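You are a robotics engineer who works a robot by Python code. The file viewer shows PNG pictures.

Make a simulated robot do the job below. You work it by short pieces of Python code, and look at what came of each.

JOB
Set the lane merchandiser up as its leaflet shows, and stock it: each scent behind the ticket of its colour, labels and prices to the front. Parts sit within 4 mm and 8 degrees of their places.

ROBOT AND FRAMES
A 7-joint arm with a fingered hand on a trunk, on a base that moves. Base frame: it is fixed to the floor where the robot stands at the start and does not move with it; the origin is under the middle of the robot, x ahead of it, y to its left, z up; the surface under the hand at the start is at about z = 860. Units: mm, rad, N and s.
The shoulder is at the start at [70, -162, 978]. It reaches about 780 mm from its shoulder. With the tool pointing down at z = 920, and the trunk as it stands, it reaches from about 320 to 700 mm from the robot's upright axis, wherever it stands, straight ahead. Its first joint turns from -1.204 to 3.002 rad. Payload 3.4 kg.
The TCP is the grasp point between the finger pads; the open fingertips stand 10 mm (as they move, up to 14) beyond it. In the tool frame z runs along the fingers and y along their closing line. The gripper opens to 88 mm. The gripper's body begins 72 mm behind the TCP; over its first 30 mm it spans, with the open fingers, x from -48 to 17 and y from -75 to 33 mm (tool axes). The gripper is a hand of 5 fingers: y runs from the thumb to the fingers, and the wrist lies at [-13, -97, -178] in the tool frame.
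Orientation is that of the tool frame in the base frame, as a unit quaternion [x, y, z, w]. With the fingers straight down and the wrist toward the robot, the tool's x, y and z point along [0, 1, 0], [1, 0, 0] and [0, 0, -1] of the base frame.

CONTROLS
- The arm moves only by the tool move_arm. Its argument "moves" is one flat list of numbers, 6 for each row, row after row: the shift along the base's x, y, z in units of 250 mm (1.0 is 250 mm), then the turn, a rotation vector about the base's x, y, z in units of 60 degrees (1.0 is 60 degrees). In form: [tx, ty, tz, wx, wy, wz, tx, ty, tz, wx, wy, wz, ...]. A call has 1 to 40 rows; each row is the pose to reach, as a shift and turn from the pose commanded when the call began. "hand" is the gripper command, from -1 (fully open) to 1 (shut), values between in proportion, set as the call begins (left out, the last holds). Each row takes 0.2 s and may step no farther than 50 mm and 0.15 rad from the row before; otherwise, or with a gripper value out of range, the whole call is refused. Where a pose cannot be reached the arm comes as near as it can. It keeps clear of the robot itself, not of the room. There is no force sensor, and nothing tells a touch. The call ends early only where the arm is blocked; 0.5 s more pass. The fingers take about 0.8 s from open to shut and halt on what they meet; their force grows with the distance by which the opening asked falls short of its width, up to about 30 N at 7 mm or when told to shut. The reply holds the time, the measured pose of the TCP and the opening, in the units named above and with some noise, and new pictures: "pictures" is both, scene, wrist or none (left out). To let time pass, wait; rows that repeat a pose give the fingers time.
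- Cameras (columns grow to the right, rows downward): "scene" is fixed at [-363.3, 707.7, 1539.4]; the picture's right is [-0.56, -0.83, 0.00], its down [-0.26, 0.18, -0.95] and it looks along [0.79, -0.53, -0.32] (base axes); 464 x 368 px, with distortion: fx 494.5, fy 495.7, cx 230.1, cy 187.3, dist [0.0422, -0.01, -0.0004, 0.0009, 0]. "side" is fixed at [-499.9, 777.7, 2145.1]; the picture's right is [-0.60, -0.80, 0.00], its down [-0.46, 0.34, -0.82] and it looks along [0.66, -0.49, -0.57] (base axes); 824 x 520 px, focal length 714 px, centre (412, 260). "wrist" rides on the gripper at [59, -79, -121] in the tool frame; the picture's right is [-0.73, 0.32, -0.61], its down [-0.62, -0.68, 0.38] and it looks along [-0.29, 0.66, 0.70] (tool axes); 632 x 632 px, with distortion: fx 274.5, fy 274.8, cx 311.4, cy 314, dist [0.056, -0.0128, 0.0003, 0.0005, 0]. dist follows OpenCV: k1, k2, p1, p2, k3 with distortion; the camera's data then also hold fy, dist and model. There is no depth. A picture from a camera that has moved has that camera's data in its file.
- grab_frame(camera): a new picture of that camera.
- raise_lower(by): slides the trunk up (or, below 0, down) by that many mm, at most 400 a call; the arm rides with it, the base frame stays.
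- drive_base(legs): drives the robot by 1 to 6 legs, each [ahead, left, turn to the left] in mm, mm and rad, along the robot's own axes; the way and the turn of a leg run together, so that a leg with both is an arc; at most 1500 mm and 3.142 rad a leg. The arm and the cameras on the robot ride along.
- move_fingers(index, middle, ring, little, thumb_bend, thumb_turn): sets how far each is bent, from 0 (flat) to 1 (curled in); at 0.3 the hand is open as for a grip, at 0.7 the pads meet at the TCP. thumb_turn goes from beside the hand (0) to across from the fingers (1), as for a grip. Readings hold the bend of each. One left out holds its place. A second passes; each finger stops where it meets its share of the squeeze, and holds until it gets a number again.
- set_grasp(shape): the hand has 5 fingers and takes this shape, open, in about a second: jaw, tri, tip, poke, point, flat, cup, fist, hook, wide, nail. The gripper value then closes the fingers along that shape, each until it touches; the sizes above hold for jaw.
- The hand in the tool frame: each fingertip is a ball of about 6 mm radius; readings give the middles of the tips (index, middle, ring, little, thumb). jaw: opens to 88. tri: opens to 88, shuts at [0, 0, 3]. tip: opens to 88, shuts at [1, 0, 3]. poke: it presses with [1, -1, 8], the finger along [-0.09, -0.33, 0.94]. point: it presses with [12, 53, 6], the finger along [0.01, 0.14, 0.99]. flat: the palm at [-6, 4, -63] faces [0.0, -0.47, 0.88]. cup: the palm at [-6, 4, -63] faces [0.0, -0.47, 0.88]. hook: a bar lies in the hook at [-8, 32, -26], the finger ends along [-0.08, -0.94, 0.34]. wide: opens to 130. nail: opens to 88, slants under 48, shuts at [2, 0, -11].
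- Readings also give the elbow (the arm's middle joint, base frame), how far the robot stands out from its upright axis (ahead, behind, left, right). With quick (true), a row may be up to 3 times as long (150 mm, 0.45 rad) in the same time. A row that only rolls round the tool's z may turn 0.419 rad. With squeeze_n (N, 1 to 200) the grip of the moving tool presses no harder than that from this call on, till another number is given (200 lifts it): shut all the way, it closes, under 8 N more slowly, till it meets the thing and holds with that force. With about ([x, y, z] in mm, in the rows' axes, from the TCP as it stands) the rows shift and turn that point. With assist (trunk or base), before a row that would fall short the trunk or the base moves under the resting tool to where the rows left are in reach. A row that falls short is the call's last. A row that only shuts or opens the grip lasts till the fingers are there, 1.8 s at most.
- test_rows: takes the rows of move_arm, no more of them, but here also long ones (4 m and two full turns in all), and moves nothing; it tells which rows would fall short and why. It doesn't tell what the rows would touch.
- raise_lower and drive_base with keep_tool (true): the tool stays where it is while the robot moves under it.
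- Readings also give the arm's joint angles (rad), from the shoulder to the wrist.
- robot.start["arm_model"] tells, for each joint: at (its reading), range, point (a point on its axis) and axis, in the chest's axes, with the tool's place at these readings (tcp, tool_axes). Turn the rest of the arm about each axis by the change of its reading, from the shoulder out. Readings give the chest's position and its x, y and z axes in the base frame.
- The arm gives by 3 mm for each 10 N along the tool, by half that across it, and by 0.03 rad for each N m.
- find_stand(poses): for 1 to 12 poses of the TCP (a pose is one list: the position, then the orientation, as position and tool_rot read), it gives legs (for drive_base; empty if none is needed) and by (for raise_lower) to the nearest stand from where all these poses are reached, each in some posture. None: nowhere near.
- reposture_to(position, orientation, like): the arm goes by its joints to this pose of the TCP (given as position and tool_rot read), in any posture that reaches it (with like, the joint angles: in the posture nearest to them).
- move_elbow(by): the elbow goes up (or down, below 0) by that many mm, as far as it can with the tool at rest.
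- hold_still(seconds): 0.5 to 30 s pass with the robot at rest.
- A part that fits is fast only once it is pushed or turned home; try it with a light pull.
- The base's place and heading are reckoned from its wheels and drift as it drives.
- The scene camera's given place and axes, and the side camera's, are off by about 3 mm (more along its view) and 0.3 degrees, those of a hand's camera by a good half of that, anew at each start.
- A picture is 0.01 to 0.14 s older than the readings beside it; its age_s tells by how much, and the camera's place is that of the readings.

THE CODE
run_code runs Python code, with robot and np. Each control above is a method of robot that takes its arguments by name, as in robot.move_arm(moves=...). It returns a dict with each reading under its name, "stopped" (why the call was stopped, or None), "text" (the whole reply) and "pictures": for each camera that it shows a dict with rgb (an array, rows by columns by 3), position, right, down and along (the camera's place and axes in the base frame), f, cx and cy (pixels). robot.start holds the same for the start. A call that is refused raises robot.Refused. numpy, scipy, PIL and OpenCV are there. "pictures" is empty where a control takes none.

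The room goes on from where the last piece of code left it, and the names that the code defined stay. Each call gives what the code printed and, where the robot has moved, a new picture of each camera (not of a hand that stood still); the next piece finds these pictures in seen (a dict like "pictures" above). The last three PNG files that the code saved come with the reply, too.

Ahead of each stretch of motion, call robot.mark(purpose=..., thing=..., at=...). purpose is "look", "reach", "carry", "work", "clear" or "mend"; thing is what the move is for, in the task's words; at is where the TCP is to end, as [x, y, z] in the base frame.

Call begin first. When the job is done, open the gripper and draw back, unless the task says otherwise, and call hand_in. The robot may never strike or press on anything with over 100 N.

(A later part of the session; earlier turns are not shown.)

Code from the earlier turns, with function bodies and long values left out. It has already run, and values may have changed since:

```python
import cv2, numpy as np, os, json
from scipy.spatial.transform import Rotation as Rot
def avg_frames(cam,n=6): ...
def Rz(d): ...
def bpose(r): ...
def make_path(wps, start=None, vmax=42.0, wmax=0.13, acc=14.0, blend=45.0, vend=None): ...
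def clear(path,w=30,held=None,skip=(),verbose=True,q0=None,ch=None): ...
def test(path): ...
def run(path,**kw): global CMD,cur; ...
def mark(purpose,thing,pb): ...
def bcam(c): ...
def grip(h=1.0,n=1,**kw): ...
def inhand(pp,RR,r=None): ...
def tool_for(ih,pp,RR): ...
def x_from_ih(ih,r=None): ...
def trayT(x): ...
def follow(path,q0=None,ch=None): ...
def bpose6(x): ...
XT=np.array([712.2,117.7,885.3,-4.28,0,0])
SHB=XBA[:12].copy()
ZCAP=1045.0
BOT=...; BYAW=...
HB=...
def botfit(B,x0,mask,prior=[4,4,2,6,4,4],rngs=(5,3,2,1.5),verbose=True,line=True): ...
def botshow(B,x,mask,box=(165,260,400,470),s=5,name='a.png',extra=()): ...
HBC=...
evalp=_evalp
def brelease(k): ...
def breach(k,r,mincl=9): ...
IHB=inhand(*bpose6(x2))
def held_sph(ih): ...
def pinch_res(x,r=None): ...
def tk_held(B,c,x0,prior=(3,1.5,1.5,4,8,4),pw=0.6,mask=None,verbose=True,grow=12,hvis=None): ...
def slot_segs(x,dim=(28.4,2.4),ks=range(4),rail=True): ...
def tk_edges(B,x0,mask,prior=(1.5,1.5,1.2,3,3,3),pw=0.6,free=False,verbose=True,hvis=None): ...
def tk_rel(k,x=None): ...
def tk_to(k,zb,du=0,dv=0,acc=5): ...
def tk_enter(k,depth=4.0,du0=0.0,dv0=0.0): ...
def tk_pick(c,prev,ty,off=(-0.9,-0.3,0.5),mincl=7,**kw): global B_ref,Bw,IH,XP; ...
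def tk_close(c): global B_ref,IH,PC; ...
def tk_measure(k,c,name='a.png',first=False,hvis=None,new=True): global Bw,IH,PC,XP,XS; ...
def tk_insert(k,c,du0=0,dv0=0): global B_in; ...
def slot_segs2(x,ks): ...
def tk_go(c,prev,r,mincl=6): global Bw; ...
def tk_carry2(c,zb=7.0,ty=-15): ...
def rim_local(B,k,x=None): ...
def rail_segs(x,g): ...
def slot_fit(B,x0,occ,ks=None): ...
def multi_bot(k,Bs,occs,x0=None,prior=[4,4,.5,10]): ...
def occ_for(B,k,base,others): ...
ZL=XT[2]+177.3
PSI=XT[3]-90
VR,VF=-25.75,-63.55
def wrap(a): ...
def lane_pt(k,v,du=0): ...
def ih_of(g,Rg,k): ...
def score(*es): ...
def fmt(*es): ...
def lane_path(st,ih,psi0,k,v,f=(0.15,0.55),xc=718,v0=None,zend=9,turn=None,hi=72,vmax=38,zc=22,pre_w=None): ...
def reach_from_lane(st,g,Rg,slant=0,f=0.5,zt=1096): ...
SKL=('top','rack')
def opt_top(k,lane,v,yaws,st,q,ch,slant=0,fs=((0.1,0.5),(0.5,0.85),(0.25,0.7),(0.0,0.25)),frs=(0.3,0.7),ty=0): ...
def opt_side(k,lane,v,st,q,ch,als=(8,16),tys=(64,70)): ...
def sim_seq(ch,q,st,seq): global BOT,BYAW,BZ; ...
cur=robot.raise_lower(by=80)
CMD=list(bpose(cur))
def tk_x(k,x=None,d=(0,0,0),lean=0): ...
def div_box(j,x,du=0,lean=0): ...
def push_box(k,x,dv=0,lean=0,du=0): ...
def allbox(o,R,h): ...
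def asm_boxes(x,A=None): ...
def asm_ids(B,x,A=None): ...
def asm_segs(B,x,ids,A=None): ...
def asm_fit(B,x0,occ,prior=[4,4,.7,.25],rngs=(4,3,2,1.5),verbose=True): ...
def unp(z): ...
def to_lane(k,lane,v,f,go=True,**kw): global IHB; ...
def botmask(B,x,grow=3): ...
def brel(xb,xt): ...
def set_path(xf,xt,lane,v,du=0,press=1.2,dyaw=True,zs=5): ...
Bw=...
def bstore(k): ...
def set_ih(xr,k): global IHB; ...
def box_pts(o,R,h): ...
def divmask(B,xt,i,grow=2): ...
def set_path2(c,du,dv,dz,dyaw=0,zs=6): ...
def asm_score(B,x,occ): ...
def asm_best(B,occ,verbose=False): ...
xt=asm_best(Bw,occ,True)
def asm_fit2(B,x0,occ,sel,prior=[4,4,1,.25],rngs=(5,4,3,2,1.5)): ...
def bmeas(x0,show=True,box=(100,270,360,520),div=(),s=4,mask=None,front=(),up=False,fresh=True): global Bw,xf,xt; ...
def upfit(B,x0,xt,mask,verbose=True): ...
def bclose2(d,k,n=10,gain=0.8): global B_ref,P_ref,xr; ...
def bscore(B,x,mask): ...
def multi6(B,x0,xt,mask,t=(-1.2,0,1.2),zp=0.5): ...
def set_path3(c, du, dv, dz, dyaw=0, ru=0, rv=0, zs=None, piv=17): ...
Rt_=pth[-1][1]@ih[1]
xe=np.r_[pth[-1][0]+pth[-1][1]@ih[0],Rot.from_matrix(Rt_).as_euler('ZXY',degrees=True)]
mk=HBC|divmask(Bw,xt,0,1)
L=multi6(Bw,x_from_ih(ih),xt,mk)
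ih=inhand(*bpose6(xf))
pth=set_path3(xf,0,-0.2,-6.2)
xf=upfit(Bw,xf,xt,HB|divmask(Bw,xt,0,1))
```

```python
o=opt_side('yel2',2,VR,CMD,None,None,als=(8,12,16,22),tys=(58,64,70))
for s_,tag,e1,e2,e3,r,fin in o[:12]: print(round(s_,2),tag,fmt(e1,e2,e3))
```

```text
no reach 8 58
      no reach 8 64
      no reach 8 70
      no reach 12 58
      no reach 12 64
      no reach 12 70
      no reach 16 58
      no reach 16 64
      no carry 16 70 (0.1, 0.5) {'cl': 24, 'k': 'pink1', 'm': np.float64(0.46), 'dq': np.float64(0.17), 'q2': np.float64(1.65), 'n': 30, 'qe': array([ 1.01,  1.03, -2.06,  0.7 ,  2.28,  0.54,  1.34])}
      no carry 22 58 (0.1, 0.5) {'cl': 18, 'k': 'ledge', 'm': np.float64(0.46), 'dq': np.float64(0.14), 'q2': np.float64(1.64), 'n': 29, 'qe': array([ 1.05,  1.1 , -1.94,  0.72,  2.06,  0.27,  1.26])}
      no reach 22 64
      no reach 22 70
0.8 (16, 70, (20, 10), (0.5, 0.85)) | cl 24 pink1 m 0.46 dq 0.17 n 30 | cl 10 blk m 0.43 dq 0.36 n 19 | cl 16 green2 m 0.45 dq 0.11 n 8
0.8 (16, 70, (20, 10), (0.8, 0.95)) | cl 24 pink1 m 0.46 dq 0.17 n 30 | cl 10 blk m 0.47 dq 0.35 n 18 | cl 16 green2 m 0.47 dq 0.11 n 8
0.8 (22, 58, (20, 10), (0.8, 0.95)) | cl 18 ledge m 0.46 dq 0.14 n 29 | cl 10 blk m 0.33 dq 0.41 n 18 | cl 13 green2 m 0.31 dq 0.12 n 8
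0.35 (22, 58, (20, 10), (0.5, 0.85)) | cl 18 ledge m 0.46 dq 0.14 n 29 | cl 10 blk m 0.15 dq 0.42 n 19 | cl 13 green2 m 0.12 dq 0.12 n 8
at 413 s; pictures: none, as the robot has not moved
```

```python
r=o[0][5]; F=follow(r)
for (p,R),f in zip(r,F): print(p.round(),np.round(f[0],2),round(f[1],2),round(f[3],2),f[2].round())
print([j['range'] for j in robot.start['arm_model']['joints']] if 'joints' in robot.start['arm_model'] else robot.start['arm_model'])
test(r)
```

```text
[ 596.  102. 1053.] [ 1.41  0.37 -1.84  1.75  1.47 -0.65 -0.2 ] 0.73 0.02 [ 604. -242. 1310.]
[ 596.  102. 1074.] [ 1.45  0.38 -1.82  1.78  1.49 -0.67 -0.18] 0.73 0.04 [ 606. -245. 1323.]
[ 600.   90. 1098.] [ 1.5   0.43 -1.8   1.84  1.5  -0.7  -0.11] 0.67 0.07 [ 605. -260. 1338.]
[ 611.   61. 1097.] [ 1.5   0.53 -1.81  1.91  1.42 -0.67  0.02] 0.6 0.13 [ 598. -291. 1339.]
[ 621.   33. 1096.] [ 1.5   0.63 -1.81  1.96  1.34 -0.66  0.15] 0.55 0.12 [ 589. -321. 1338.]
[ 632.    5. 1096.] [ 1.49  0.73 -1.81  2.    1.28 -0.66  0.25] 0.51 0.11 [ 577. -348. 1337.]
[ 643.  -24. 1095.] [ 1.48  0.82 -1.81  2.03  1.23 -0.66  0.35] 0.48 0.1 [ 563. -373. 1336.]
[ 653.  -52. 1094.] [ 1.47  0.91 -1.8   2.05  1.19 -0.66  0.43] 0.46 0.09 [ 547. -395. 1336.]
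[ 664.  -81. 1094.] [ 1.46  0.99 -1.79  2.06  1.16 -0.67  0.51] 0.46 0.08 [ 531. -415. 1336.]
[ 675. -109. 1093.] [ 1.45  1.06 -1.78  2.05  1.14 -0.67  0.58] 0.46 0.07 [ 516. -431. 1336.]
[ 684. -140. 1092.] [ 1.43  1.14 -1.77  2.05  1.13 -0.66  0.64] 0.47 0.08 [ 497. -448. 1337.]
[ 691. -174. 1091.] [ 1.42  1.23 -1.77  2.04  1.13 -0.63  0.69] 0.48 0.09 [ 476. -464. 1339.]
[ 695. -212. 1090.] [ 1.41  1.32 -1.77  2.02  1.15 -0.59  0.71] 0.5 0.09 [ 451. -480. 1342.]
[ 699. -251. 1089.] [ 1.39  1.41 -1.77  1.98  1.19 -0.53  0.71] 0.53 0.09 [ 427. -492. 1345.]
[ 702. -290. 1088.] [ 1.38  1.48 -1.78  1.93  1.25 -0.48  0.7 ] 0.58 0.07 [ 406. -501. 1348.]
[ 706. -329. 1087.] [ 1.37  1.54 -1.79  1.87  1.34 -0.43  0.67] 0.64 0.09 [ 389. -507. 1351.]
[ 709. -367. 1086.] [ 1.36  1.58 -1.8   1.8   1.45 -0.38  0.64] 0.71 0.11 [ 376. -511. 1353.]
[ 713. -400. 1084.] [ 1.35  1.62 -1.82  1.73  1.54 -0.31  0.62] 0.75 0.09 [ 367. -513. 1354.]
[ 716. -424. 1083.] [ 1.33  1.64 -1.84  1.69  1.6  -0.21  0.64] 0.72 0.1 [ 360. -514. 1355.]
[ 720. -444. 1081.] [ 1.31  1.65 -1.88  1.65  1.62 -0.09  0.71] 0.69 0.12 [ 356. -515. 1355.]
[ 723. -463. 1080.] [ 1.23  1.65 -1.87  1.61  1.79  0.04  0.64] 0.7 0.17 [ 356. -515. 1355.]
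[ 727. -482. 1078.] [ 1.25  1.64 -1.93  1.57  1.79  0.15  0.74] 0.63 0.12 [ 357. -515. 1353.]
[ 730. -502. 1076.] [ 1.23  1.62 -1.97  1.53  1.85  0.27  0.81] 0.6 0.11 [ 361. -514. 1350.]
[ 734. -521. 1075.] [ 1.2   1.6  -2.    1.48  1.91  0.37  0.87] 0.56 0.11 [ 366. -512. 1347.]
[ 737. -540. 1073.] [ 1.18  1.57 -2.03  1.43  1.99  0.47  0.94] 0.53 0.1 [ 374. -510. 1342.]
[ 741. -560. 1071.] [ 1.15  1.53 -2.06  1.38  2.07  0.56  1.01] 0.51 0.09 [ 382. -508. 1337.]
[ 744. -579. 1070.] [ 1.12  1.49 -2.07  1.32  2.15  0.63  1.08] 0.49 0.09 [ 392. -504. 1331.]
[ 761. -594. 1063.] [ 1.09  1.4  -2.08  1.21  2.26  0.67  1.15] 0.49 0.11 [ 413. -495. 1317.]
[ 796. -586. 1049.] [ 1.07  1.27 -2.07  1.05  2.31  0.65  1.19] 0.49 0.16 [ 444. -476. 1296.]
[ 819. -580. 1041.] [ 1.05  1.17 -2.07  0.92  2.31  0.61  1.24] 0.5 0.13 [ 463. -460. 1281.]
[ 831. -576. 1036.] [ 1.03  1.12 -2.07  0.84  2.31  0.58  1.27] 0.5 0.08 [ 473. -450. 1272.]
[ 842. -573. 1032.] [ 1.02  1.07 -2.06  0.76  2.29  0.56  1.31] 0.5 0.08 [ 482. -440. 1263.]
[ 849. -571. 1030.] [ 1.01  1.03 -2.06  0.7   2.28  0.54  1.34] 0.5 0.06 [ 487. -432. 1256.]
{'at': [2.72935, 0.28554, -2.45149, 0.89256, 2.40716, -1.41005, 0.30753], 'range': [[-1.15192, 2.96706], [-0.40143, 2.56563], [-2.56563, 2.56563], [0.03491, 2.51327], [-2.86234, 2.86234], [-1.41372, 1.41372], [-3.00197, 3.00197]], 'point': [[69.4, -93.8, 0.2], [69.4, -160.4, 0.3], [105.0, -186.4, 81.8], [210.3, -229.6, 267.9], [275.6, -221.7, 326.7], [426.0, -168.5, 404.6], [459.2, -168.6, 360.7]], 'axis': [[0.0, -1.0, 0.0013], [0.9164, -0.0005, -0.4002], [0.384, -0.2805, 0.8797], [-0.4965, 0.7405, 0.4529], [0.8471, 0.2996, 0.4389], [0.2416, -0.9528, 0.184], [0.6027, -0.0012, -0.7979]], 'slides': [False, False, False, False, False, False, False], 'tcp': [523.1, -156.2, 226.9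], 'tool_axes': [[0.0, 1.0, -0.0015], [1.0, 0.0, 0.0011], [0.0011, -0.0015, -1.0]]}
  test: every row is in reach
at 413 s; pictures: scene, wrist, side
```

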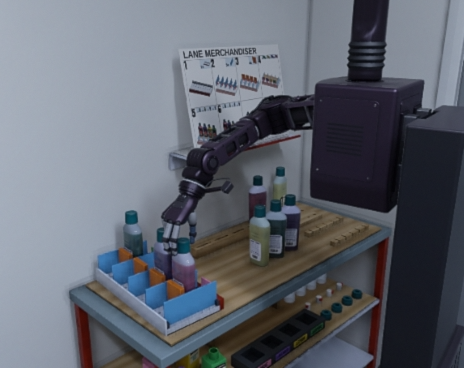

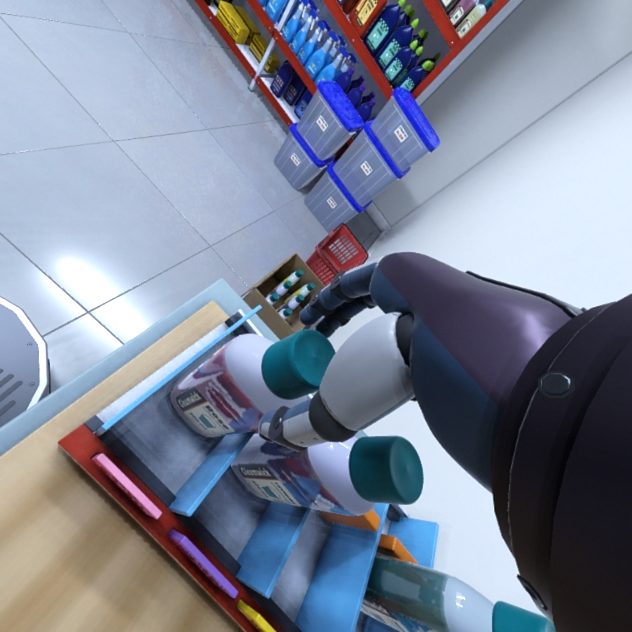

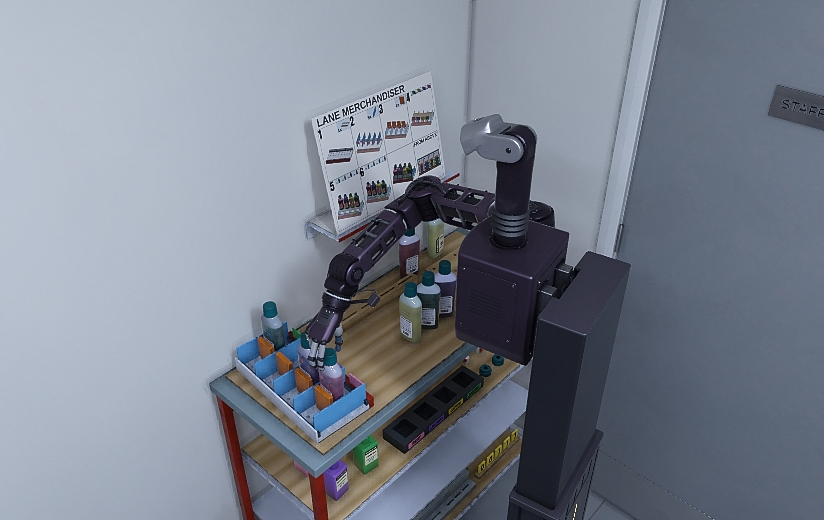

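```python
if breach('yel2',r):
    Bw=bcam(avg_frames('wrist',5)); x=np.r_[BOT['yel2'],ZCAP,BYAW['yel2']]
    botshow(Bw,x,HB,box=(220,260,520,560),s=4)
```

```text
{'cl': 24, 'k': 'pink1', 'm': np.float64(0.46), 'dq': np.float64(0.17), 'q2': np.float64(1.65), 'n': 30, 'qe': array([ 1.01,  1.03, -2.06,  0.7 ,  2.28,  0.54,  1.34])}
rows 33 clear: hand-pink1 7@0, hand-purp2 29@0, hand-green1 36@14, hand-yel1 37@12, hand-purp1 37@16, hand-ledge 38@12
  min margin 0.46, max dq 0.17 q end [ 1.01  1.03 -2.06  0.7   2.28  0.54  1.34] elbow [ 487. -432. 1256.]
  test: every row is in reach
t 421.4 stop None b [ 847.5 -572.  1029.6] err [-1.3 -0.7 -0.4] [0.21 0.04 0.04] w 56.5 q [ 0.58  1.04 -1.03  0.74  1.99  0.32  0.95] el [ 452. -443. 1225.] ch 1363.2
at 421 s; pictures: scene, wrist, side, a.png
```

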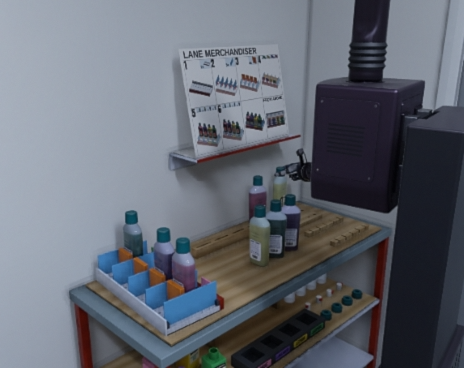

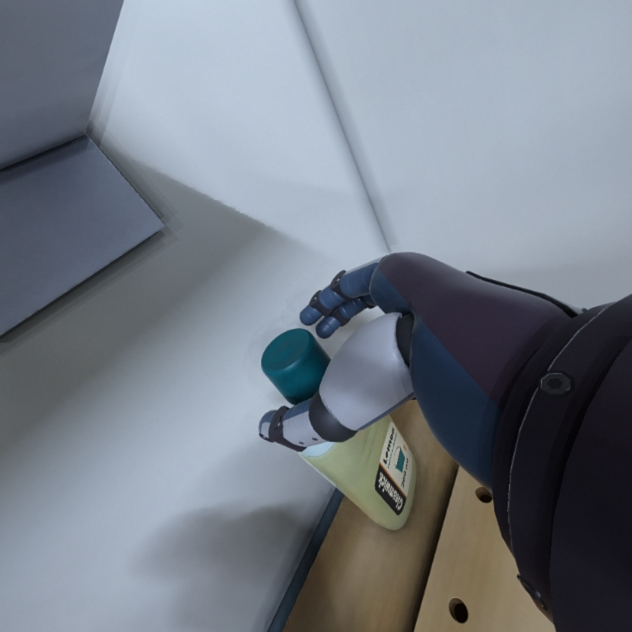

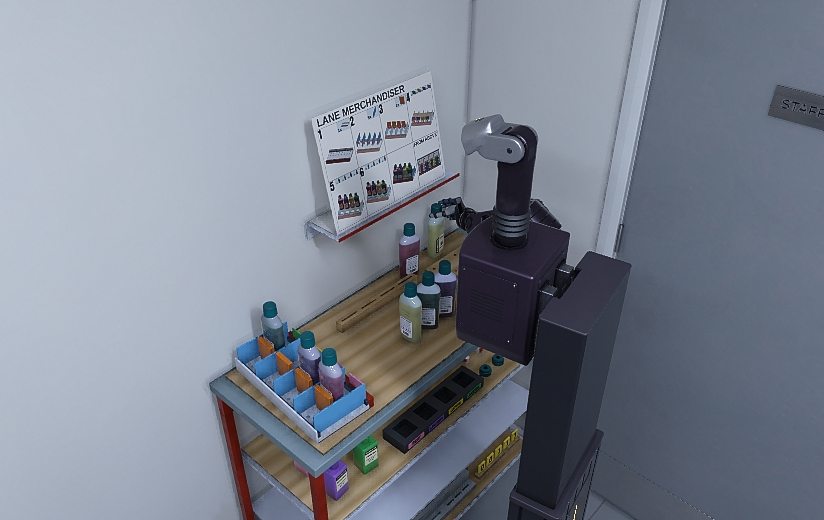

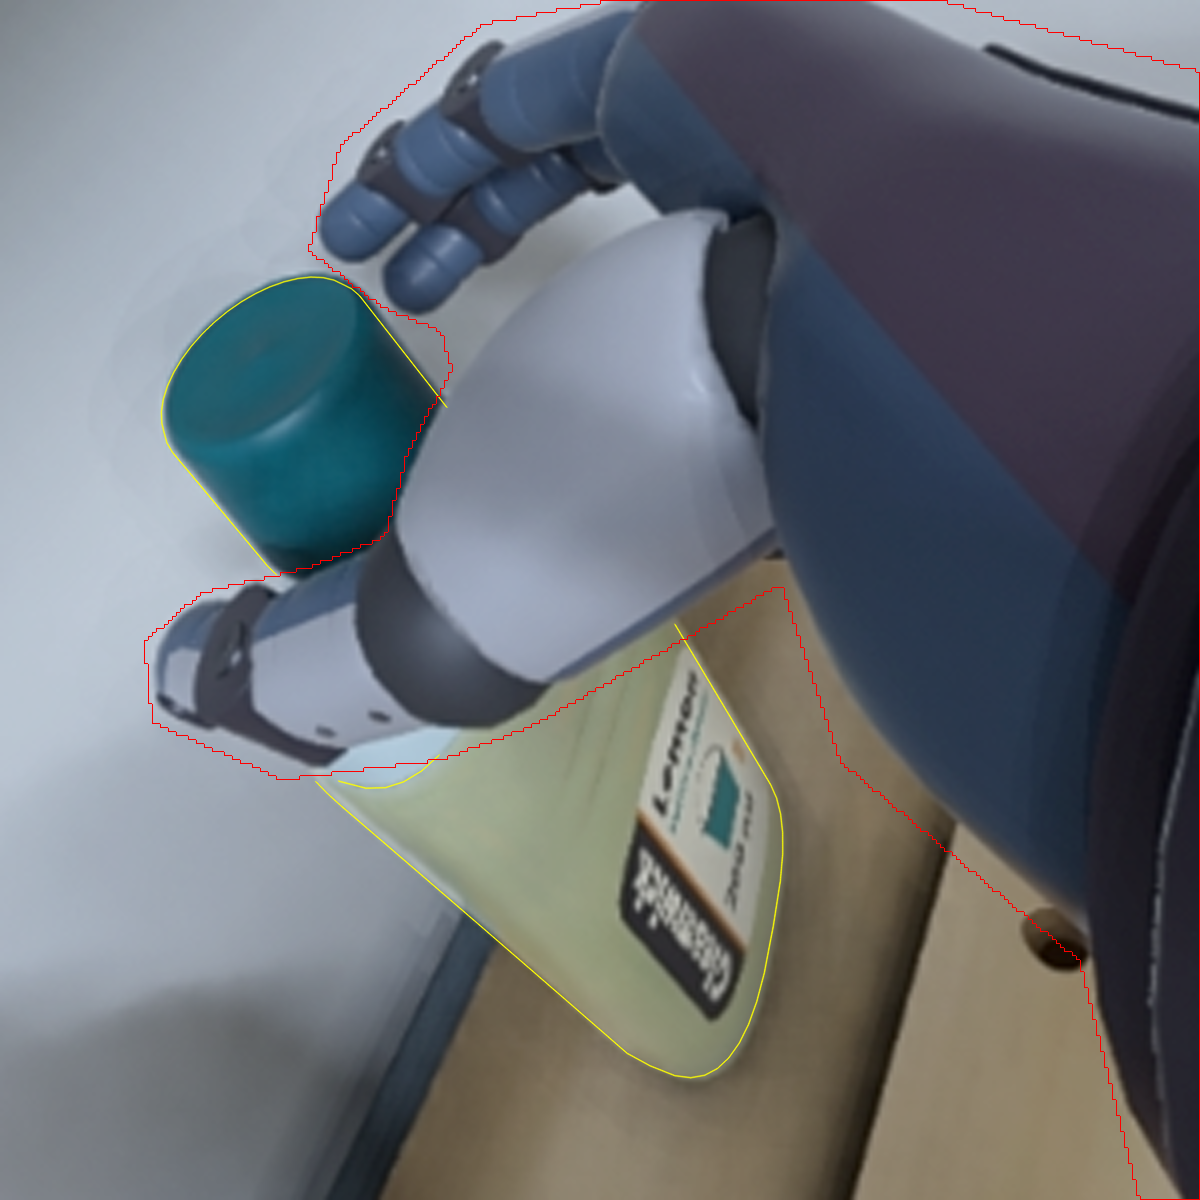

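```python
x=botfit(Bw,np.r_[BOT['yel2'],ZCAP,BYAW['yel2']],HB,prior=[5,5,1.0,6],rngs=(3,2,1.5,1.2)); XB=np.r_[x,0,0]; BOT['yel2']=list(x[:2]); BYAW['yel2']=x[3]
p,R=bpose(cur); d=R.T@(x[:3]-[0,0,16]-p)-[0,0,3]; print('grip point in tool',d.round(1))
k='yel2'; ih=inhand(*bpose6(XB))
def yel_path(ih,f,zc=48,x1=735,dy=35,z1=27):
    pw=lambda P:[P(np.array(BOT[k])+[-1,0],0,ZCAP+z1)+(8,),P((x1,BOT[k][1]+dy),0.05,ZCAP+z1+9)+(50,)]
    return lane_path(CMD,ih,BYAW[k],2,VR,f,pre_w=pw,zc=zc)
for f in((0.1,0.5),(0.3,0.7),(0.5,0.85),(0.8,0.95)):
    c=yel_path(ih,f); n=len(c)-7; fin=tool_for(ih,np.r_[lane_pt(2,VR),ZL],Rz(PSI))
    e2=evalp(c[3:n],28,held_sph(ih),SKL+(k,))
    e3=None if e2 is None else evalp(c[n:]+[fin],44,None,('top',k),e2['qe'])
    print(f,e2,e3); test(c)
```

```text
fit [ 850.48 -570.54 1045.91  189.44] sd [0.07 0.04 0.07 0.28] n 167 med 0.17
grip point in tool [ 1.4 -0.6 -0.1]
(0.1, 0.5) None None
  test: every row is in reach
(0.3, 0.7) {'cl': 12, 'k': 'blk', 'm': np.float64(0.0), 'dq': np.float64(0.33), 'q2': np.float64(1.5), 'n': 20, 'qe': array([ 0.95,  0.87, -1.45,  1.87,  2.86,  0.36, -0.33])} {'cl': 16, 'k': 'green2', 'm': np.float64(0.0), 'dq': np.float64(0.1), 'q2': np.float64(0.77), 'n': 8, 'qe': array([ 0.87,  0.53, -1.44,  1.45,  2.55,  0.2 , -0.14])}
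  test: every row is in reach
(0.5, 0.85) {'cl': 12, 'k': 'blk', 'm': np.float64(0.08), 'dq': np.float64(0.33), 'q2': np.float64(1.51), 'n': 19, 'qe': array([ 1.01,  0.88, -1.52,  1.84,  2.78,  0.29, -0.23])} {'cl': 16, 'k': 'green2', 'm': np.float64(0.06), 'dq': np.float64(0.11), 'q2': np.float64(0.77), 'n': 8, 'qe': array([ 0.89,  0.53, -1.46,  1.45,  2.51,  0.21, -0.09])}
  test: every row is in reach
(0.8, 0.95) {'cl': 12, 'k': 'blk', 'm': np.float64(0.37), 'dq': np.float64(0.33), 'q2': np.float64(1.51), 'n': 18, 'qe': array([ 1.18,  0.87, -1.74,  1.82,  2.49,  0.3 ,  0.15])} {'cl': 16, 'k': 'green2', 'm': np.float64(0.27), 'dq': np.float64(0.11), 'q2': np.float64(0.76), 'n': 8, 'qe': array([ 0.98,  0.53, -1.61,  1.45,  2.31,  0.27,  0.21])}
  test: every row is in reach
at 421 s; pictures: scene, wrist, side
```

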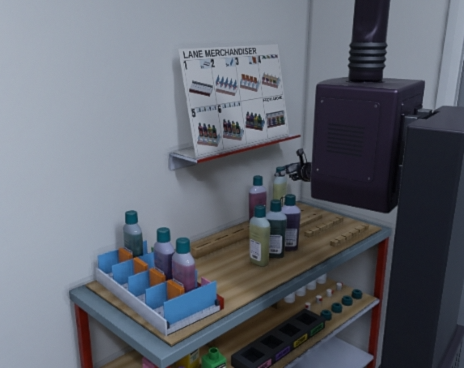

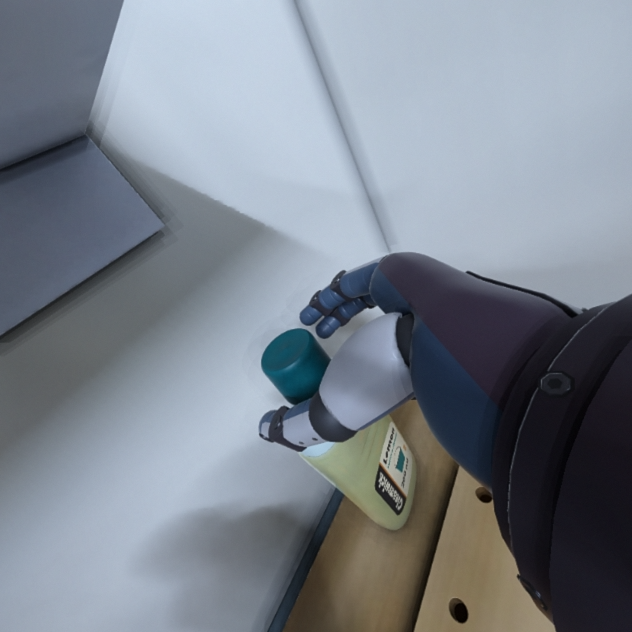

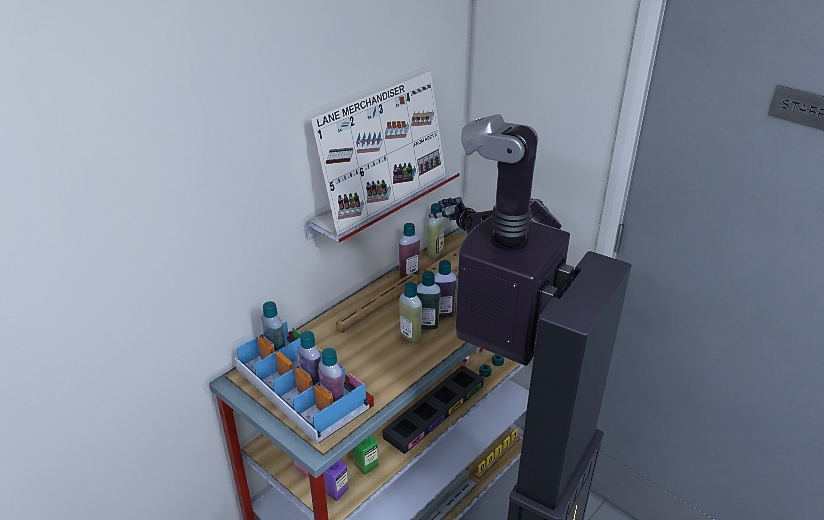

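```python
B_pre=Bw; grip(1.0,squeeze_n=11); B_ref=bcam(avg_frames('wrist',5)); P_ref=bpose(cur)
xr=botfit(B_ref,XB,HBC,prior=[3,3,.3,3,2,2],rngs=(4,3,2,1.5)); print(XB.round(1),xr.round(1)); botshow(B_ref,xr,HBC,box=(220,260,520,560),s=4)
set_ih(xr,'yel2')
def yel_path(ih,f,zc=50,x1=735,dy=35,z1=29,v0=-76,hi=76,xc=718):
    P=lambda xy,fr,z: tool_for(ih,np.r_[xy,z],Rz(BYAW[k]+wrap(PSI-BYAW[k])*fr)); b=np.array(BOT[k])
    pre=[(CMD[0]+[0,0,2.5],CMD[1])]
    w=[P(b+[-1,0],0,ZCAP+z1)+(8,),P((x1,b[1]+dy),0.05,ZCAP+z1+8)+(50,),P((xc,-185),f[0],ZCAP+zc+8)+(45,),P((722,-90),f[1],ZL+hi-14)+(45,),P(lane_pt(2,-140)+[-3,-8],1,ZL+hi)+(30,),P(lane_pt(2,v0),1,ZL+hi)]
    return pre+make_path(w,start=pre[0],acc=9,vmax=36,wmax=0.11)
for f in ((0.8,0.95),(0.9,0.98)):
    c=yel_path(IHB,f); clear(c[3:],28,held_sph(IHB),SKL+(k,),q0=follow(c[:3])[-1][0]); test(c)
F=follow(c)
for (p,R),f in zip(c,F): print(p.round(),np.round(f[0],2),round(f[1],2),round(f[3],2),f[2].round())
```

```text
t 423.3 stop None b [ 847.4 -572.1 1029.6] err [-1.4 -0.9 -0.4] [0.04 0.2  0.06] w 28.5 q [ 0.58  1.04 -1.03  0.74  1.99  0.32  0.95] el [ 452. -443. 1225.] ch 1363.2
  tips [[6.9, 19.1, 3.3], [-7.3, 18.4, 2.7], [-21.7, -6.3, -49.8], [-29.5, -6.1, -56.0], [0.3, -23.4, 2.0]] [0.59, 0.58, 0.98, 0.99, 0.55, 1.0]
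fit [ 850.4  -570.99 1045.62  188.03   -0.15   -0.08] sd [0.16 0.07 0.11 0.24 0.04 0.05] n 166 med 0.18
[ 850.5 -570.5 1045.9  189.4    0.     0. ] [ 850.4 -571.  1045.6  188.    -0.2   -0.1]
rows 22 clear: hand-ledge 14@17, held-blk 14@0, held-yel1 17@11, held-div2 17@20, held-div3 17@21, held-green1 24@10
  min margin 0.40, max dq 0.19 q end [ 1.28  0.74 -1.83  1.73  2.46  0.3   0.25] elbow [ 561. -358. 1284.]
  test: every row is in reach
rows 23 clear: held-blk 15@0, held-yel1 15@12, hand-ledge 15@18, held-div2 17@21, held-div3 17@22, held-green1 24@10
  min margin 0.51, max dq 0.22 q end [ 0.73  0.68 -1.03  1.73  0.72 -0.32  1.59] elbow [ 506. -355. 1181.]
  test: every row is in reach
[ 849. -571. 1033.] [ 0.59  1.04 -1.03  0.73  1.99  0.32  0.95] 0.7 0.01 [ 451. -444. 1223.]
[ 848. -571. 1037.] [ 0.58  1.06 -1.03  0.77  2.05  0.32  0.89] 0.73 0.06 [ 449. -448. 1227.]
[ 847. -572. 1051.] [ 0.58  1.11 -1.04  0.85  2.19  0.33  0.78] 0.67 0.14 [ 443. -458. 1238.]
[ 830. -567. 1059.] [ 0.53  1.21 -1.07  1.02  2.32  0.41  0.7 ] 0.54 0.17 [ 425. -475. 1254.]
[ 802. -558. 1061.] [ 0.44  1.31 -1.09  1.2   2.36  0.51  0.73] 0.51 0.18 [ 405. -491. 1274.]
[ 769. -548. 1064.] [ 0.34  1.41 -1.11  1.38  2.35  0.63  0.79] 0.51 0.17 [ 387. -503. 1297.]
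[ 741. -527. 1066.] [ 0.28  1.49 -1.14  1.52  2.29  0.72  0.86] 0.57 0.14 [ 377. -510. 1316.]
[ 730. -495. 1069.] [ 0.25  1.52 -1.16  1.61  2.2   0.74  0.89] 0.66 0.09 [ 373. -512. 1325.]
[ 729. -463. 1071.] [ 0.26  1.52 -1.16  1.65  2.11  0.71  0.91] 0.7 0.09 [ 373. -512. 1326.]
[ 728. -430. 1073.] [ 0.27  1.52 -1.15  1.69  2.01  0.68  0.92] 0.74 0.09 [ 374. -512. 1325.]
[ 727. -398. 1075.] [ 0.28  1.51 -1.14  1.72  1.92  0.63  0.94] 0.78 0.09 [ 375. -511. 1322.]
[ 725. -366. 1077.] [ 0.3   1.49 -1.13  1.75  1.82  0.57  0.96] 0.76 0.1 [ 378. -510. 1318.]
[ 724. -334. 1079.] [ 0.32  1.47 -1.12  1.77  1.72  0.51  1.  ] 0.75 0.11 [ 381. -508. 1311.]
[ 723. -301. 1080.] [ 0.36  1.43 -1.11  1.78  1.59  0.43  1.06] 0.74 0.12 [ 386. -505. 1303.]
[ 721. -269. 1082.] [ 0.4   1.39 -1.11  1.78  1.43  0.36  1.16] 0.73 0.16 [ 393. -501. 1293.]
[ 720. -237. 1084.] [ 0.48  1.35 -1.14  1.78  1.21  0.29  1.32] 0.73 0.22 [ 403. -495. 1284.]
[ 719. -203. 1087.] [ 0.61  1.3  -1.24  1.78  1.    0.25  1.51] 0.74 0.22 [ 418. -486. 1277.]
[ 719. -169. 1092.] [ 0.71  1.24 -1.31  1.79  0.9   0.2   1.59] 0.73 0.1 [ 434. -477. 1271.]
[ 721. -135. 1100.] [ 0.75  1.18 -1.3   1.81  0.9   0.13  1.59] 0.7 0.08 [ 448. -466. 1263.]
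[ 723. -101. 1108.] [ 0.76  1.11 -1.26  1.82  0.9   0.04  1.56] 0.69 0.09 [ 461. -452. 1251.]
[ 729.  -68. 1116.] [ 0.77  1.02 -1.21  1.82  0.9  -0.05  1.55] 0.69 0.09 [ 476. -435. 1237.]
[ 737.  -34. 1122.] [ 0.76  0.92 -1.15  1.8   0.87 -0.15  1.56] 0.72 0.1 [ 489. -412. 1220.]
[ 741.   -4. 1124.] [ 0.74  0.82 -1.08  1.77  0.81 -0.23  1.57] 0.74 0.1 [ 497. -389. 1202.]
[ 743.   17. 1124.] [ 0.73  0.74 -1.05  1.75  0.76 -0.28  1.58] 0.76 0.07 [ 502. -371. 1190.]
[ 745.   31. 1124.] [ 0.73  0.7  -1.03  1.74  0.73 -0.31  1.59] 0.78 0.04 [ 505. -359. 1184.]
[ 745.   36. 1124.] [ 0.73  0.68 -1.03  1.73  0.72 -0.32  1.59] 0.78 0.02 [ 506. -355. 1181.]
at 423 s; pictures: scene, wrist, side, a.png
```

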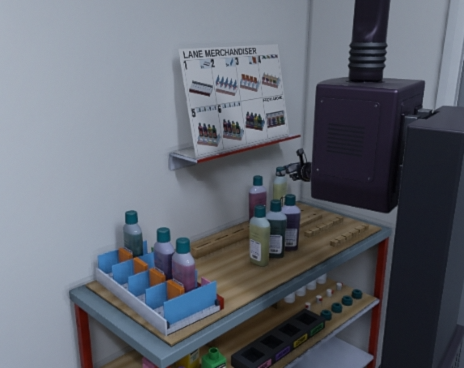

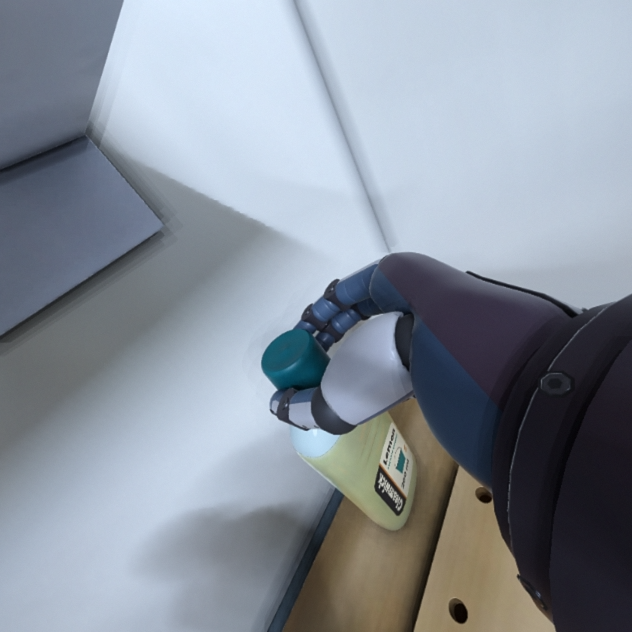

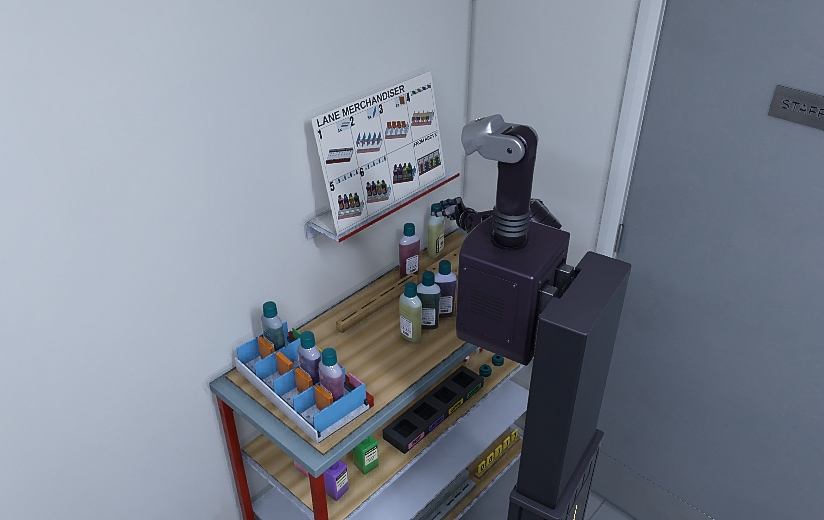

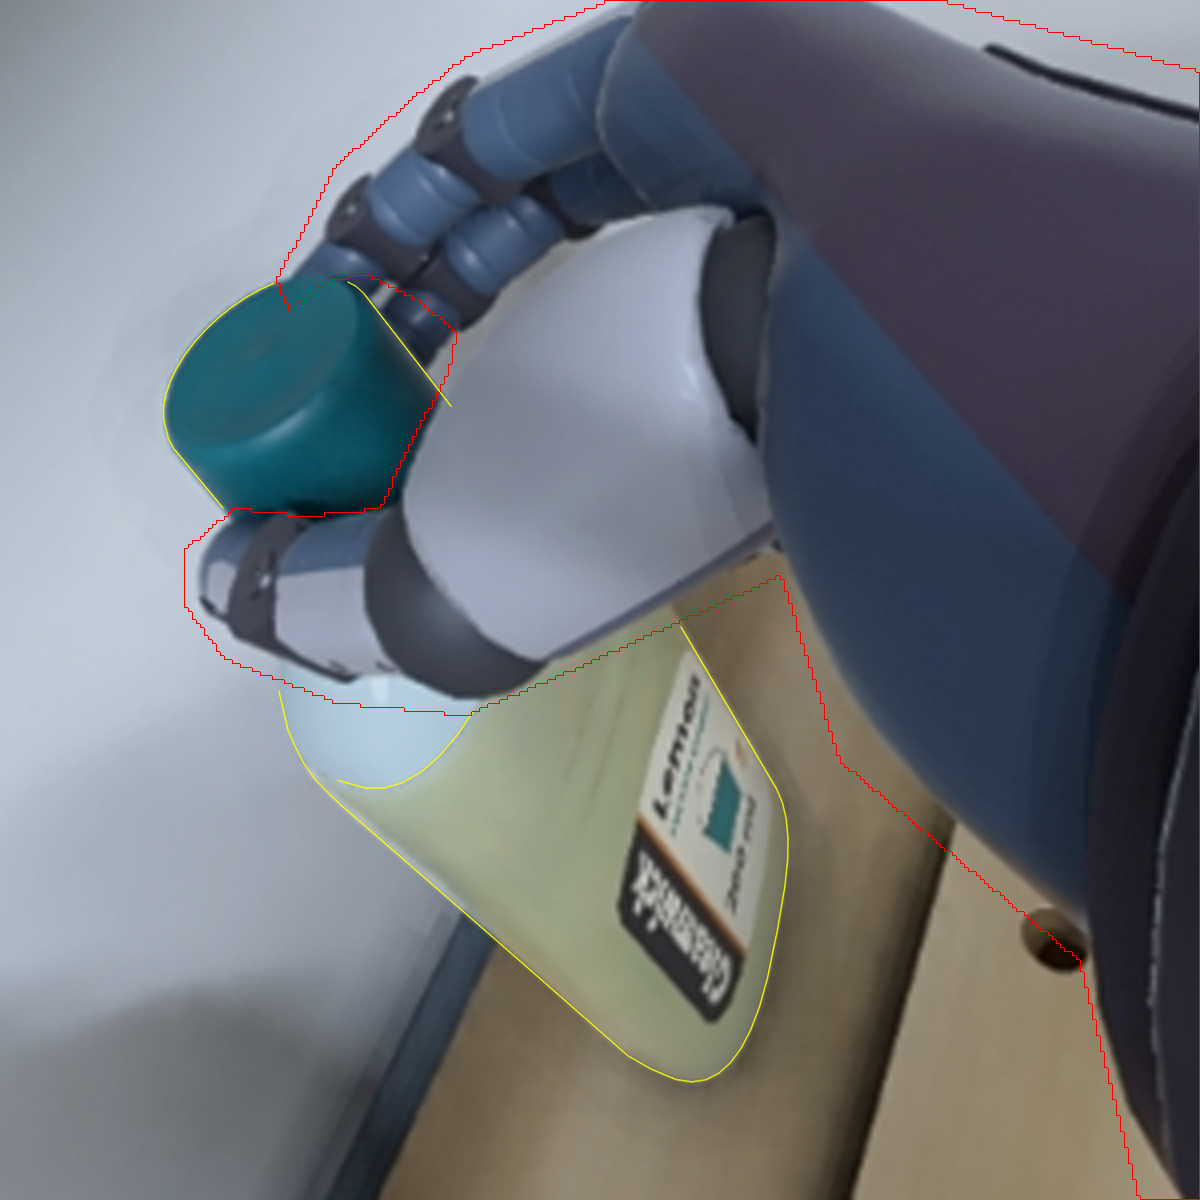

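```python
def held_swing(ih,a=3.5):
    L=[]
    for rv in ([1,0,0],[-1,0,0],[0,1,0],[0,-1,0]):
        Rr=Rot.from_rotvec(np.radians(a)*np.array(rv)).as_matrix(); R2=ih[1]@Rr; piv=ih[0]-ih[1][:,2]*16
        L.append(held_sph((piv+R2[:,2]*16-ih[1][:,2]*2,R2)))
    return np.vstack(L)
def yel_path(ih,f,zc=44,x1=735,dy=35,z1=30,v0=-78,hi=76,xc=728,x2=714,z2=26):
    P=lambda xy,fr,z: tool_for(ih,np.r_[xy,z],Rz(BYAW[k]+wrap(PSI-BYAW[k])*fr)); b=np.array(BOT[k])
    pre=[(CMD[0]+[0,0,2.5],CMD[1])]
    w=[P(b+[-1,0],0,ZCAP+z1)+(8,),P((x1,b[1]+dy),0.05,ZCAP+z1+7)+(50,),P((xc,-205),f[0],ZCAP+zc)+(45,),P((x2,-88),f[1],ZL+hi-z2)+(45,),P(lane_pt(2,-140)+[-6,-6],1,ZL+hi)+(30,),P(lane_pt(2,v0),1,ZL+hi)]
    return pre+make_path(w,start=pre[0],acc=9,vmax=36,wmax=0.11)
for f in ((0.8,0.97),(0.88,1),(0.95,1)):
    c=yel_path(IHB,f); clear(c[3:],28,held_swing(IHB),SKL+(k,),q0=follow(c[:3])[-1][0]); test(c)
    F=follow(c); q=F[-1][0]; fin=tool_for(IHB,np.r_[lane_pt(2,VR),ZL],Rz(PSI)); d_=make_path([(tool_for(IHB,np.r_[lane_pt(2,-45),ZL+12],Rz(PSI)))+(10,),fin],start=c[-1]); clear(d_,44,None,('top',k),q0=q)
```

```text
rows 22 clear: held-blk 13@1, held-div2 15@19, held-div3 15@21, held-yel1 17@11, hand-ledge 17@17, hand-purp1 18@10
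  min margin 0.50, max dq 0.19 q end [ 0.58  0.6  -0.79  1.73  0.9  -0.44  1.27] elbow [ 486. -339. 1150.]
  test: every row is in reach
rows 6 clear: hand-green2 16@5, hand-purp2 24@5, arm-yel1 44@5, hand-ledge 56@0, hand-div3 75@5, arm-green1 76@3
  min margin 0.80, max dq 0.09 q end [ 0.59  0.42 -0.93  1.43  0.91 -0.24  1.14] elbow [ 489. -285. 1130.]
rows 23 clear: held-blk 13@1, held-div2 15@20, held-div3 15@22, held-yel1 16@12, hand-ledge 17@18, hand-purp1 19@11
  min margin 0.50, max dq 0.23 q end [ 0.75  0.7  -1.07  1.73  0.68 -0.3   1.66] elbow [ 509. -358. 1188.]
  test: every row is in reach
rows 6 clear: hand-green2 16@5, hand-purp2 24@5, arm-yel1 46@5, hand-ledge 56@0, hand-div3 75@5, hand-yel1 76@3
  min margin 0.80, max dq 0.09 q end [ 0.69  0.47 -1.11  1.43  0.59 -0.16  1.59] elbow [ 507. -296. 1149.]
rows 24 clear: held-blk 13@1, held-div2 15@21, held-yel1 15@13, held-div3 15@23, hand-ledge 17@19, hand-purp1 21@12
  min margin 0.50, max dq 0.23 q end [ 0.82  0.73 -1.18  1.73  0.53 -0.26  1.86] elbow [ 517. -362. 1202.]
  test: every row is in reach
rows 6 clear: hand-green2 16@5, hand-purp2 24@5, arm-yel1 47@5, hand-ledge 56@0, hand-div3 75@5, hand-yel1 76@3
  min margin 0.80, max dq 0.09 q end [ 0.72  0.49 -1.16  1.43  0.41 -0.14  1.81] elbow [ 512. -298. 1155.]
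at 423 s; pictures: scene, wrist, side
```

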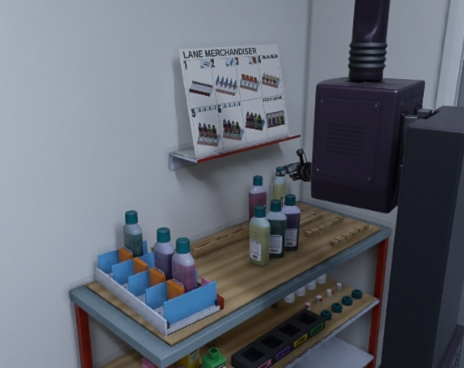

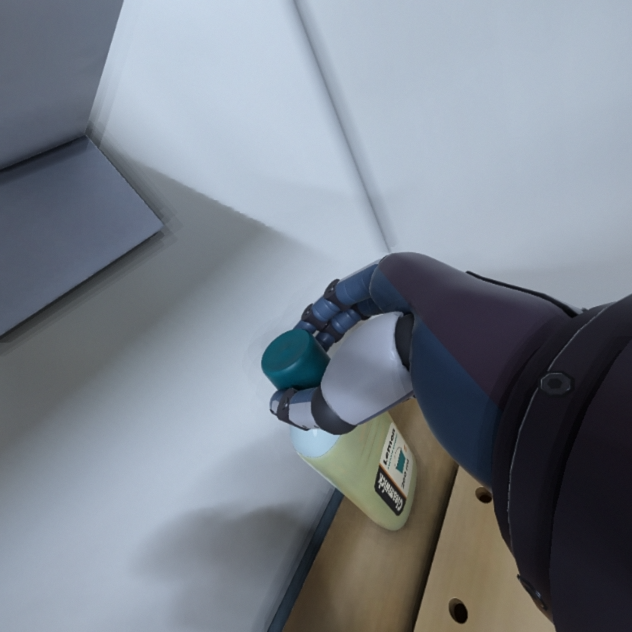

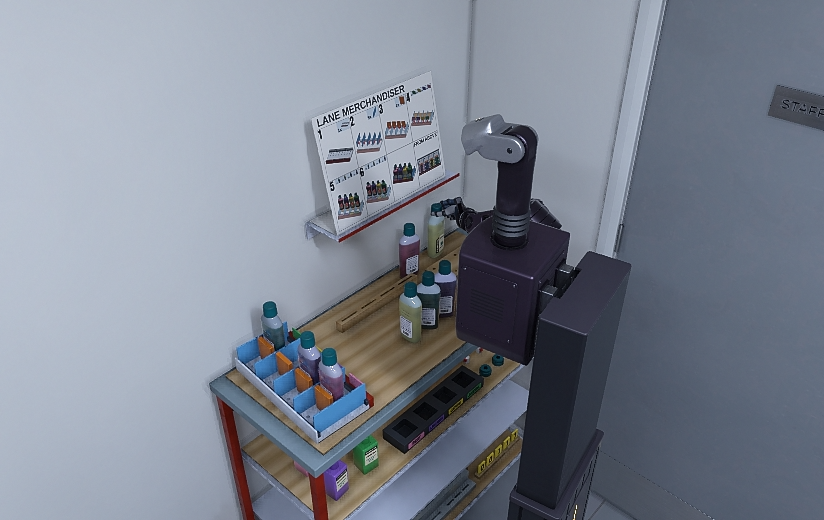

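```python
c=yel_path(IHB,(0.88,1)); mark('carry','Lemon bottle',fin[0]); run(c); print(cur['fingertips'])
Bw=bcam(avg_frames('wrist',5)); xb=x_from_ih(IHB); print(xb.round(1)); botshow(Bw,xb,HBC,box=(220,260,520,560),s=4);
```

```text
t 429.6 stop None b [ 745.7   34.3 1123.6] err [ 0.7  0.6 -0.2] [-0.33  0.33 -0.15] w 28.0 q [ 0.75  0.7  -1.08  1.74  0.65 -0.31  1.69] el [ 510. -358. 1191.] ch 1363.6
[[6.6, 18.1, 2.8], [-6.9, 17.8, 3.9], [-20.6, -4.2, -55.0], [-31.1, -5.4, -58.6], [0.3, -23.4, 2.0]]
[ 745.2   37.5 1139.3  -94.4   -0.3   -0.4]
at 430 s; pictures: scene, wrist, side, a.png
```

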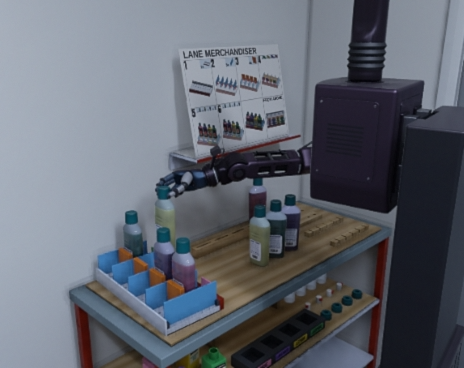

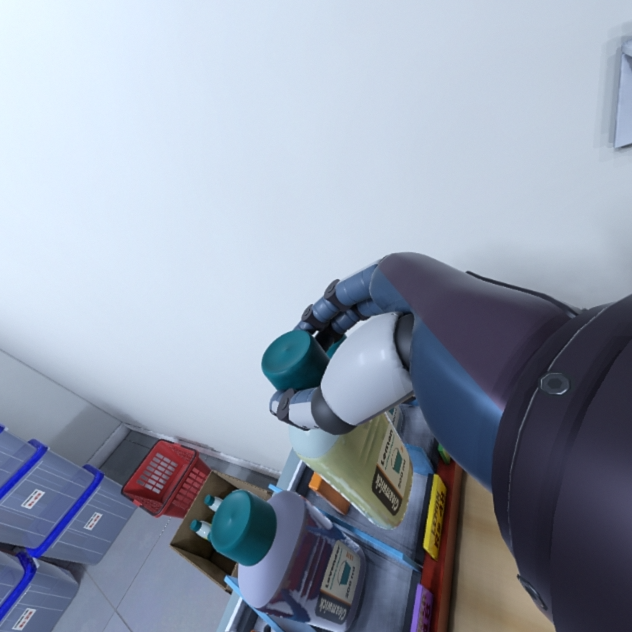

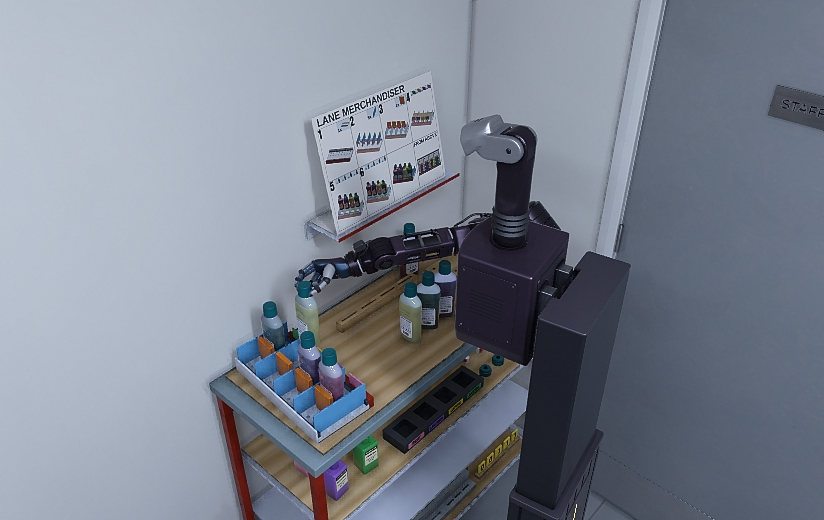

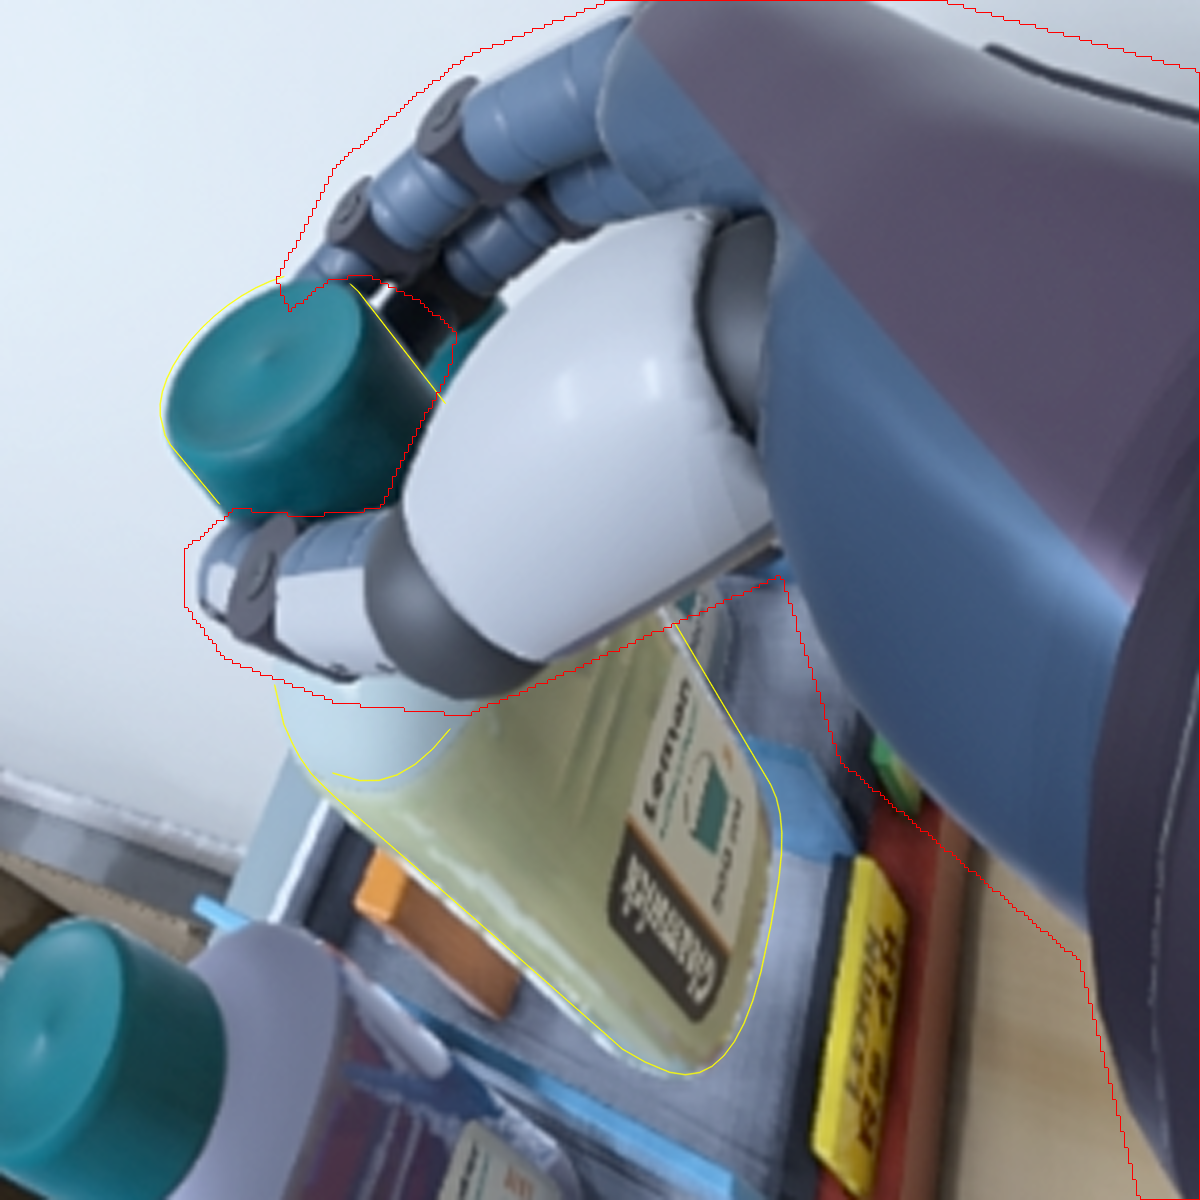

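```python
BX=(220,300,520,630)
bmeas(xb+[0,0,-1,0,0,0],box=BX,fresh=False); L=multi6(Bw,xb+[0,0,-1,0,0,0],xt,HBC)
xp=upfit(Bw,np.r_[BOT['purp2'],0,BYAW['purp2']],xt,HBC|botmask(Bw,xf))
botshow(Bw,L[0][1],HBC,box=BX,s=4,extra=asm_segs(Bw,xt,asm_ids(Bw,xt)));
```

```text
fit [712.26 118.39 884.68  -4.31] sd [0.08 0.13 0.43 0.08] n 123 med 0.25
fit [713.18 118.12 884.81  -3.98] sd [0.11 0.05 0.09 0.06] n 69 med 0.14
fit [ 743.68   34.98 1139.5   -95.94   -0.39    1.16] sd [0.11 0.2  0.14 0.33 0.05 0.06] n 174 med 0.23
all  cap [ 37.6 -80.8 254.8] base [ 36.5 -77.2  77.6] yaw -1.6
push cap [ 36.2 -80.8 254.7] base [ 35.1 -77.2  77.5] yaw -2.0
119 [ 743.6   34.8 1139.6  -96.3   -0.4    1.2] cap [ 36.1 -81.  254.8] base [ 35.1 -77.2  77.6] yaw -2.3
116 [ 743.7   35.1 1139.4  -95.8   -0.4    1.1] cap [ 36.2 -80.7 254.6] base [ 35.1 -77.2  77.4] yaw -1.8
115 [ 743.9   35.5 1139.2  -95.1   -0.5    1. ] cap [ 36.4 -80.3 254.4] base [ 35.  -77.1  77.1] yaw -1.1
105 [ 742.9   33.8 1139.9  -96.     0.3    2.9] cap [ 35.5 -82.1 255.1] base [ 36.6 -73.   78.1] yaw -2.0
102 [ 742.2   33.1 1140.2  -97.2    1.4    3.2] cap [ 34.8 -82.8 255.4] base [ 39.6 -73.1  78.5] yaw -3.2
95 [ 744.7   37.3 1138.5  -94.    -1.1   -0.9] cap [ 37.1 -78.4 253.7] base [ 33.8 -81.1  76.5] yaw -0.0
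86 [ 743.1   34.3 1140.2 -100.1   -0.3   -0. ] cap [ 35.6 -81.5 255.4] base [ 34.8 -81.5  78.2] yaw -6.1
76 [ 744.1   36.5 1138.4  -92.8    2.     0.7] cap [ 36.5 -79.3 253.6] base [ 42.7 -76.8  76.5] yaw 1.2
68 [ 744.5   37.1 1138.5  -94.2    1.5   -0.9] cap [ 36.9 -78.7 253.7] base [ 41.6 -81.3  76.5] yaw -0.2
[(186, [-37.0, -25.7], -0.5), (186, [-37.0, -25.6], -0.5), (179, [-37.0, -25.2], -0.5), (179, [-37.0, -25.2], -0.5), (87, [-38.8, -25.3], -2.3), (55, [-38.6, -25.8], 3.9)]
at 430 s; pictures: a.png
```

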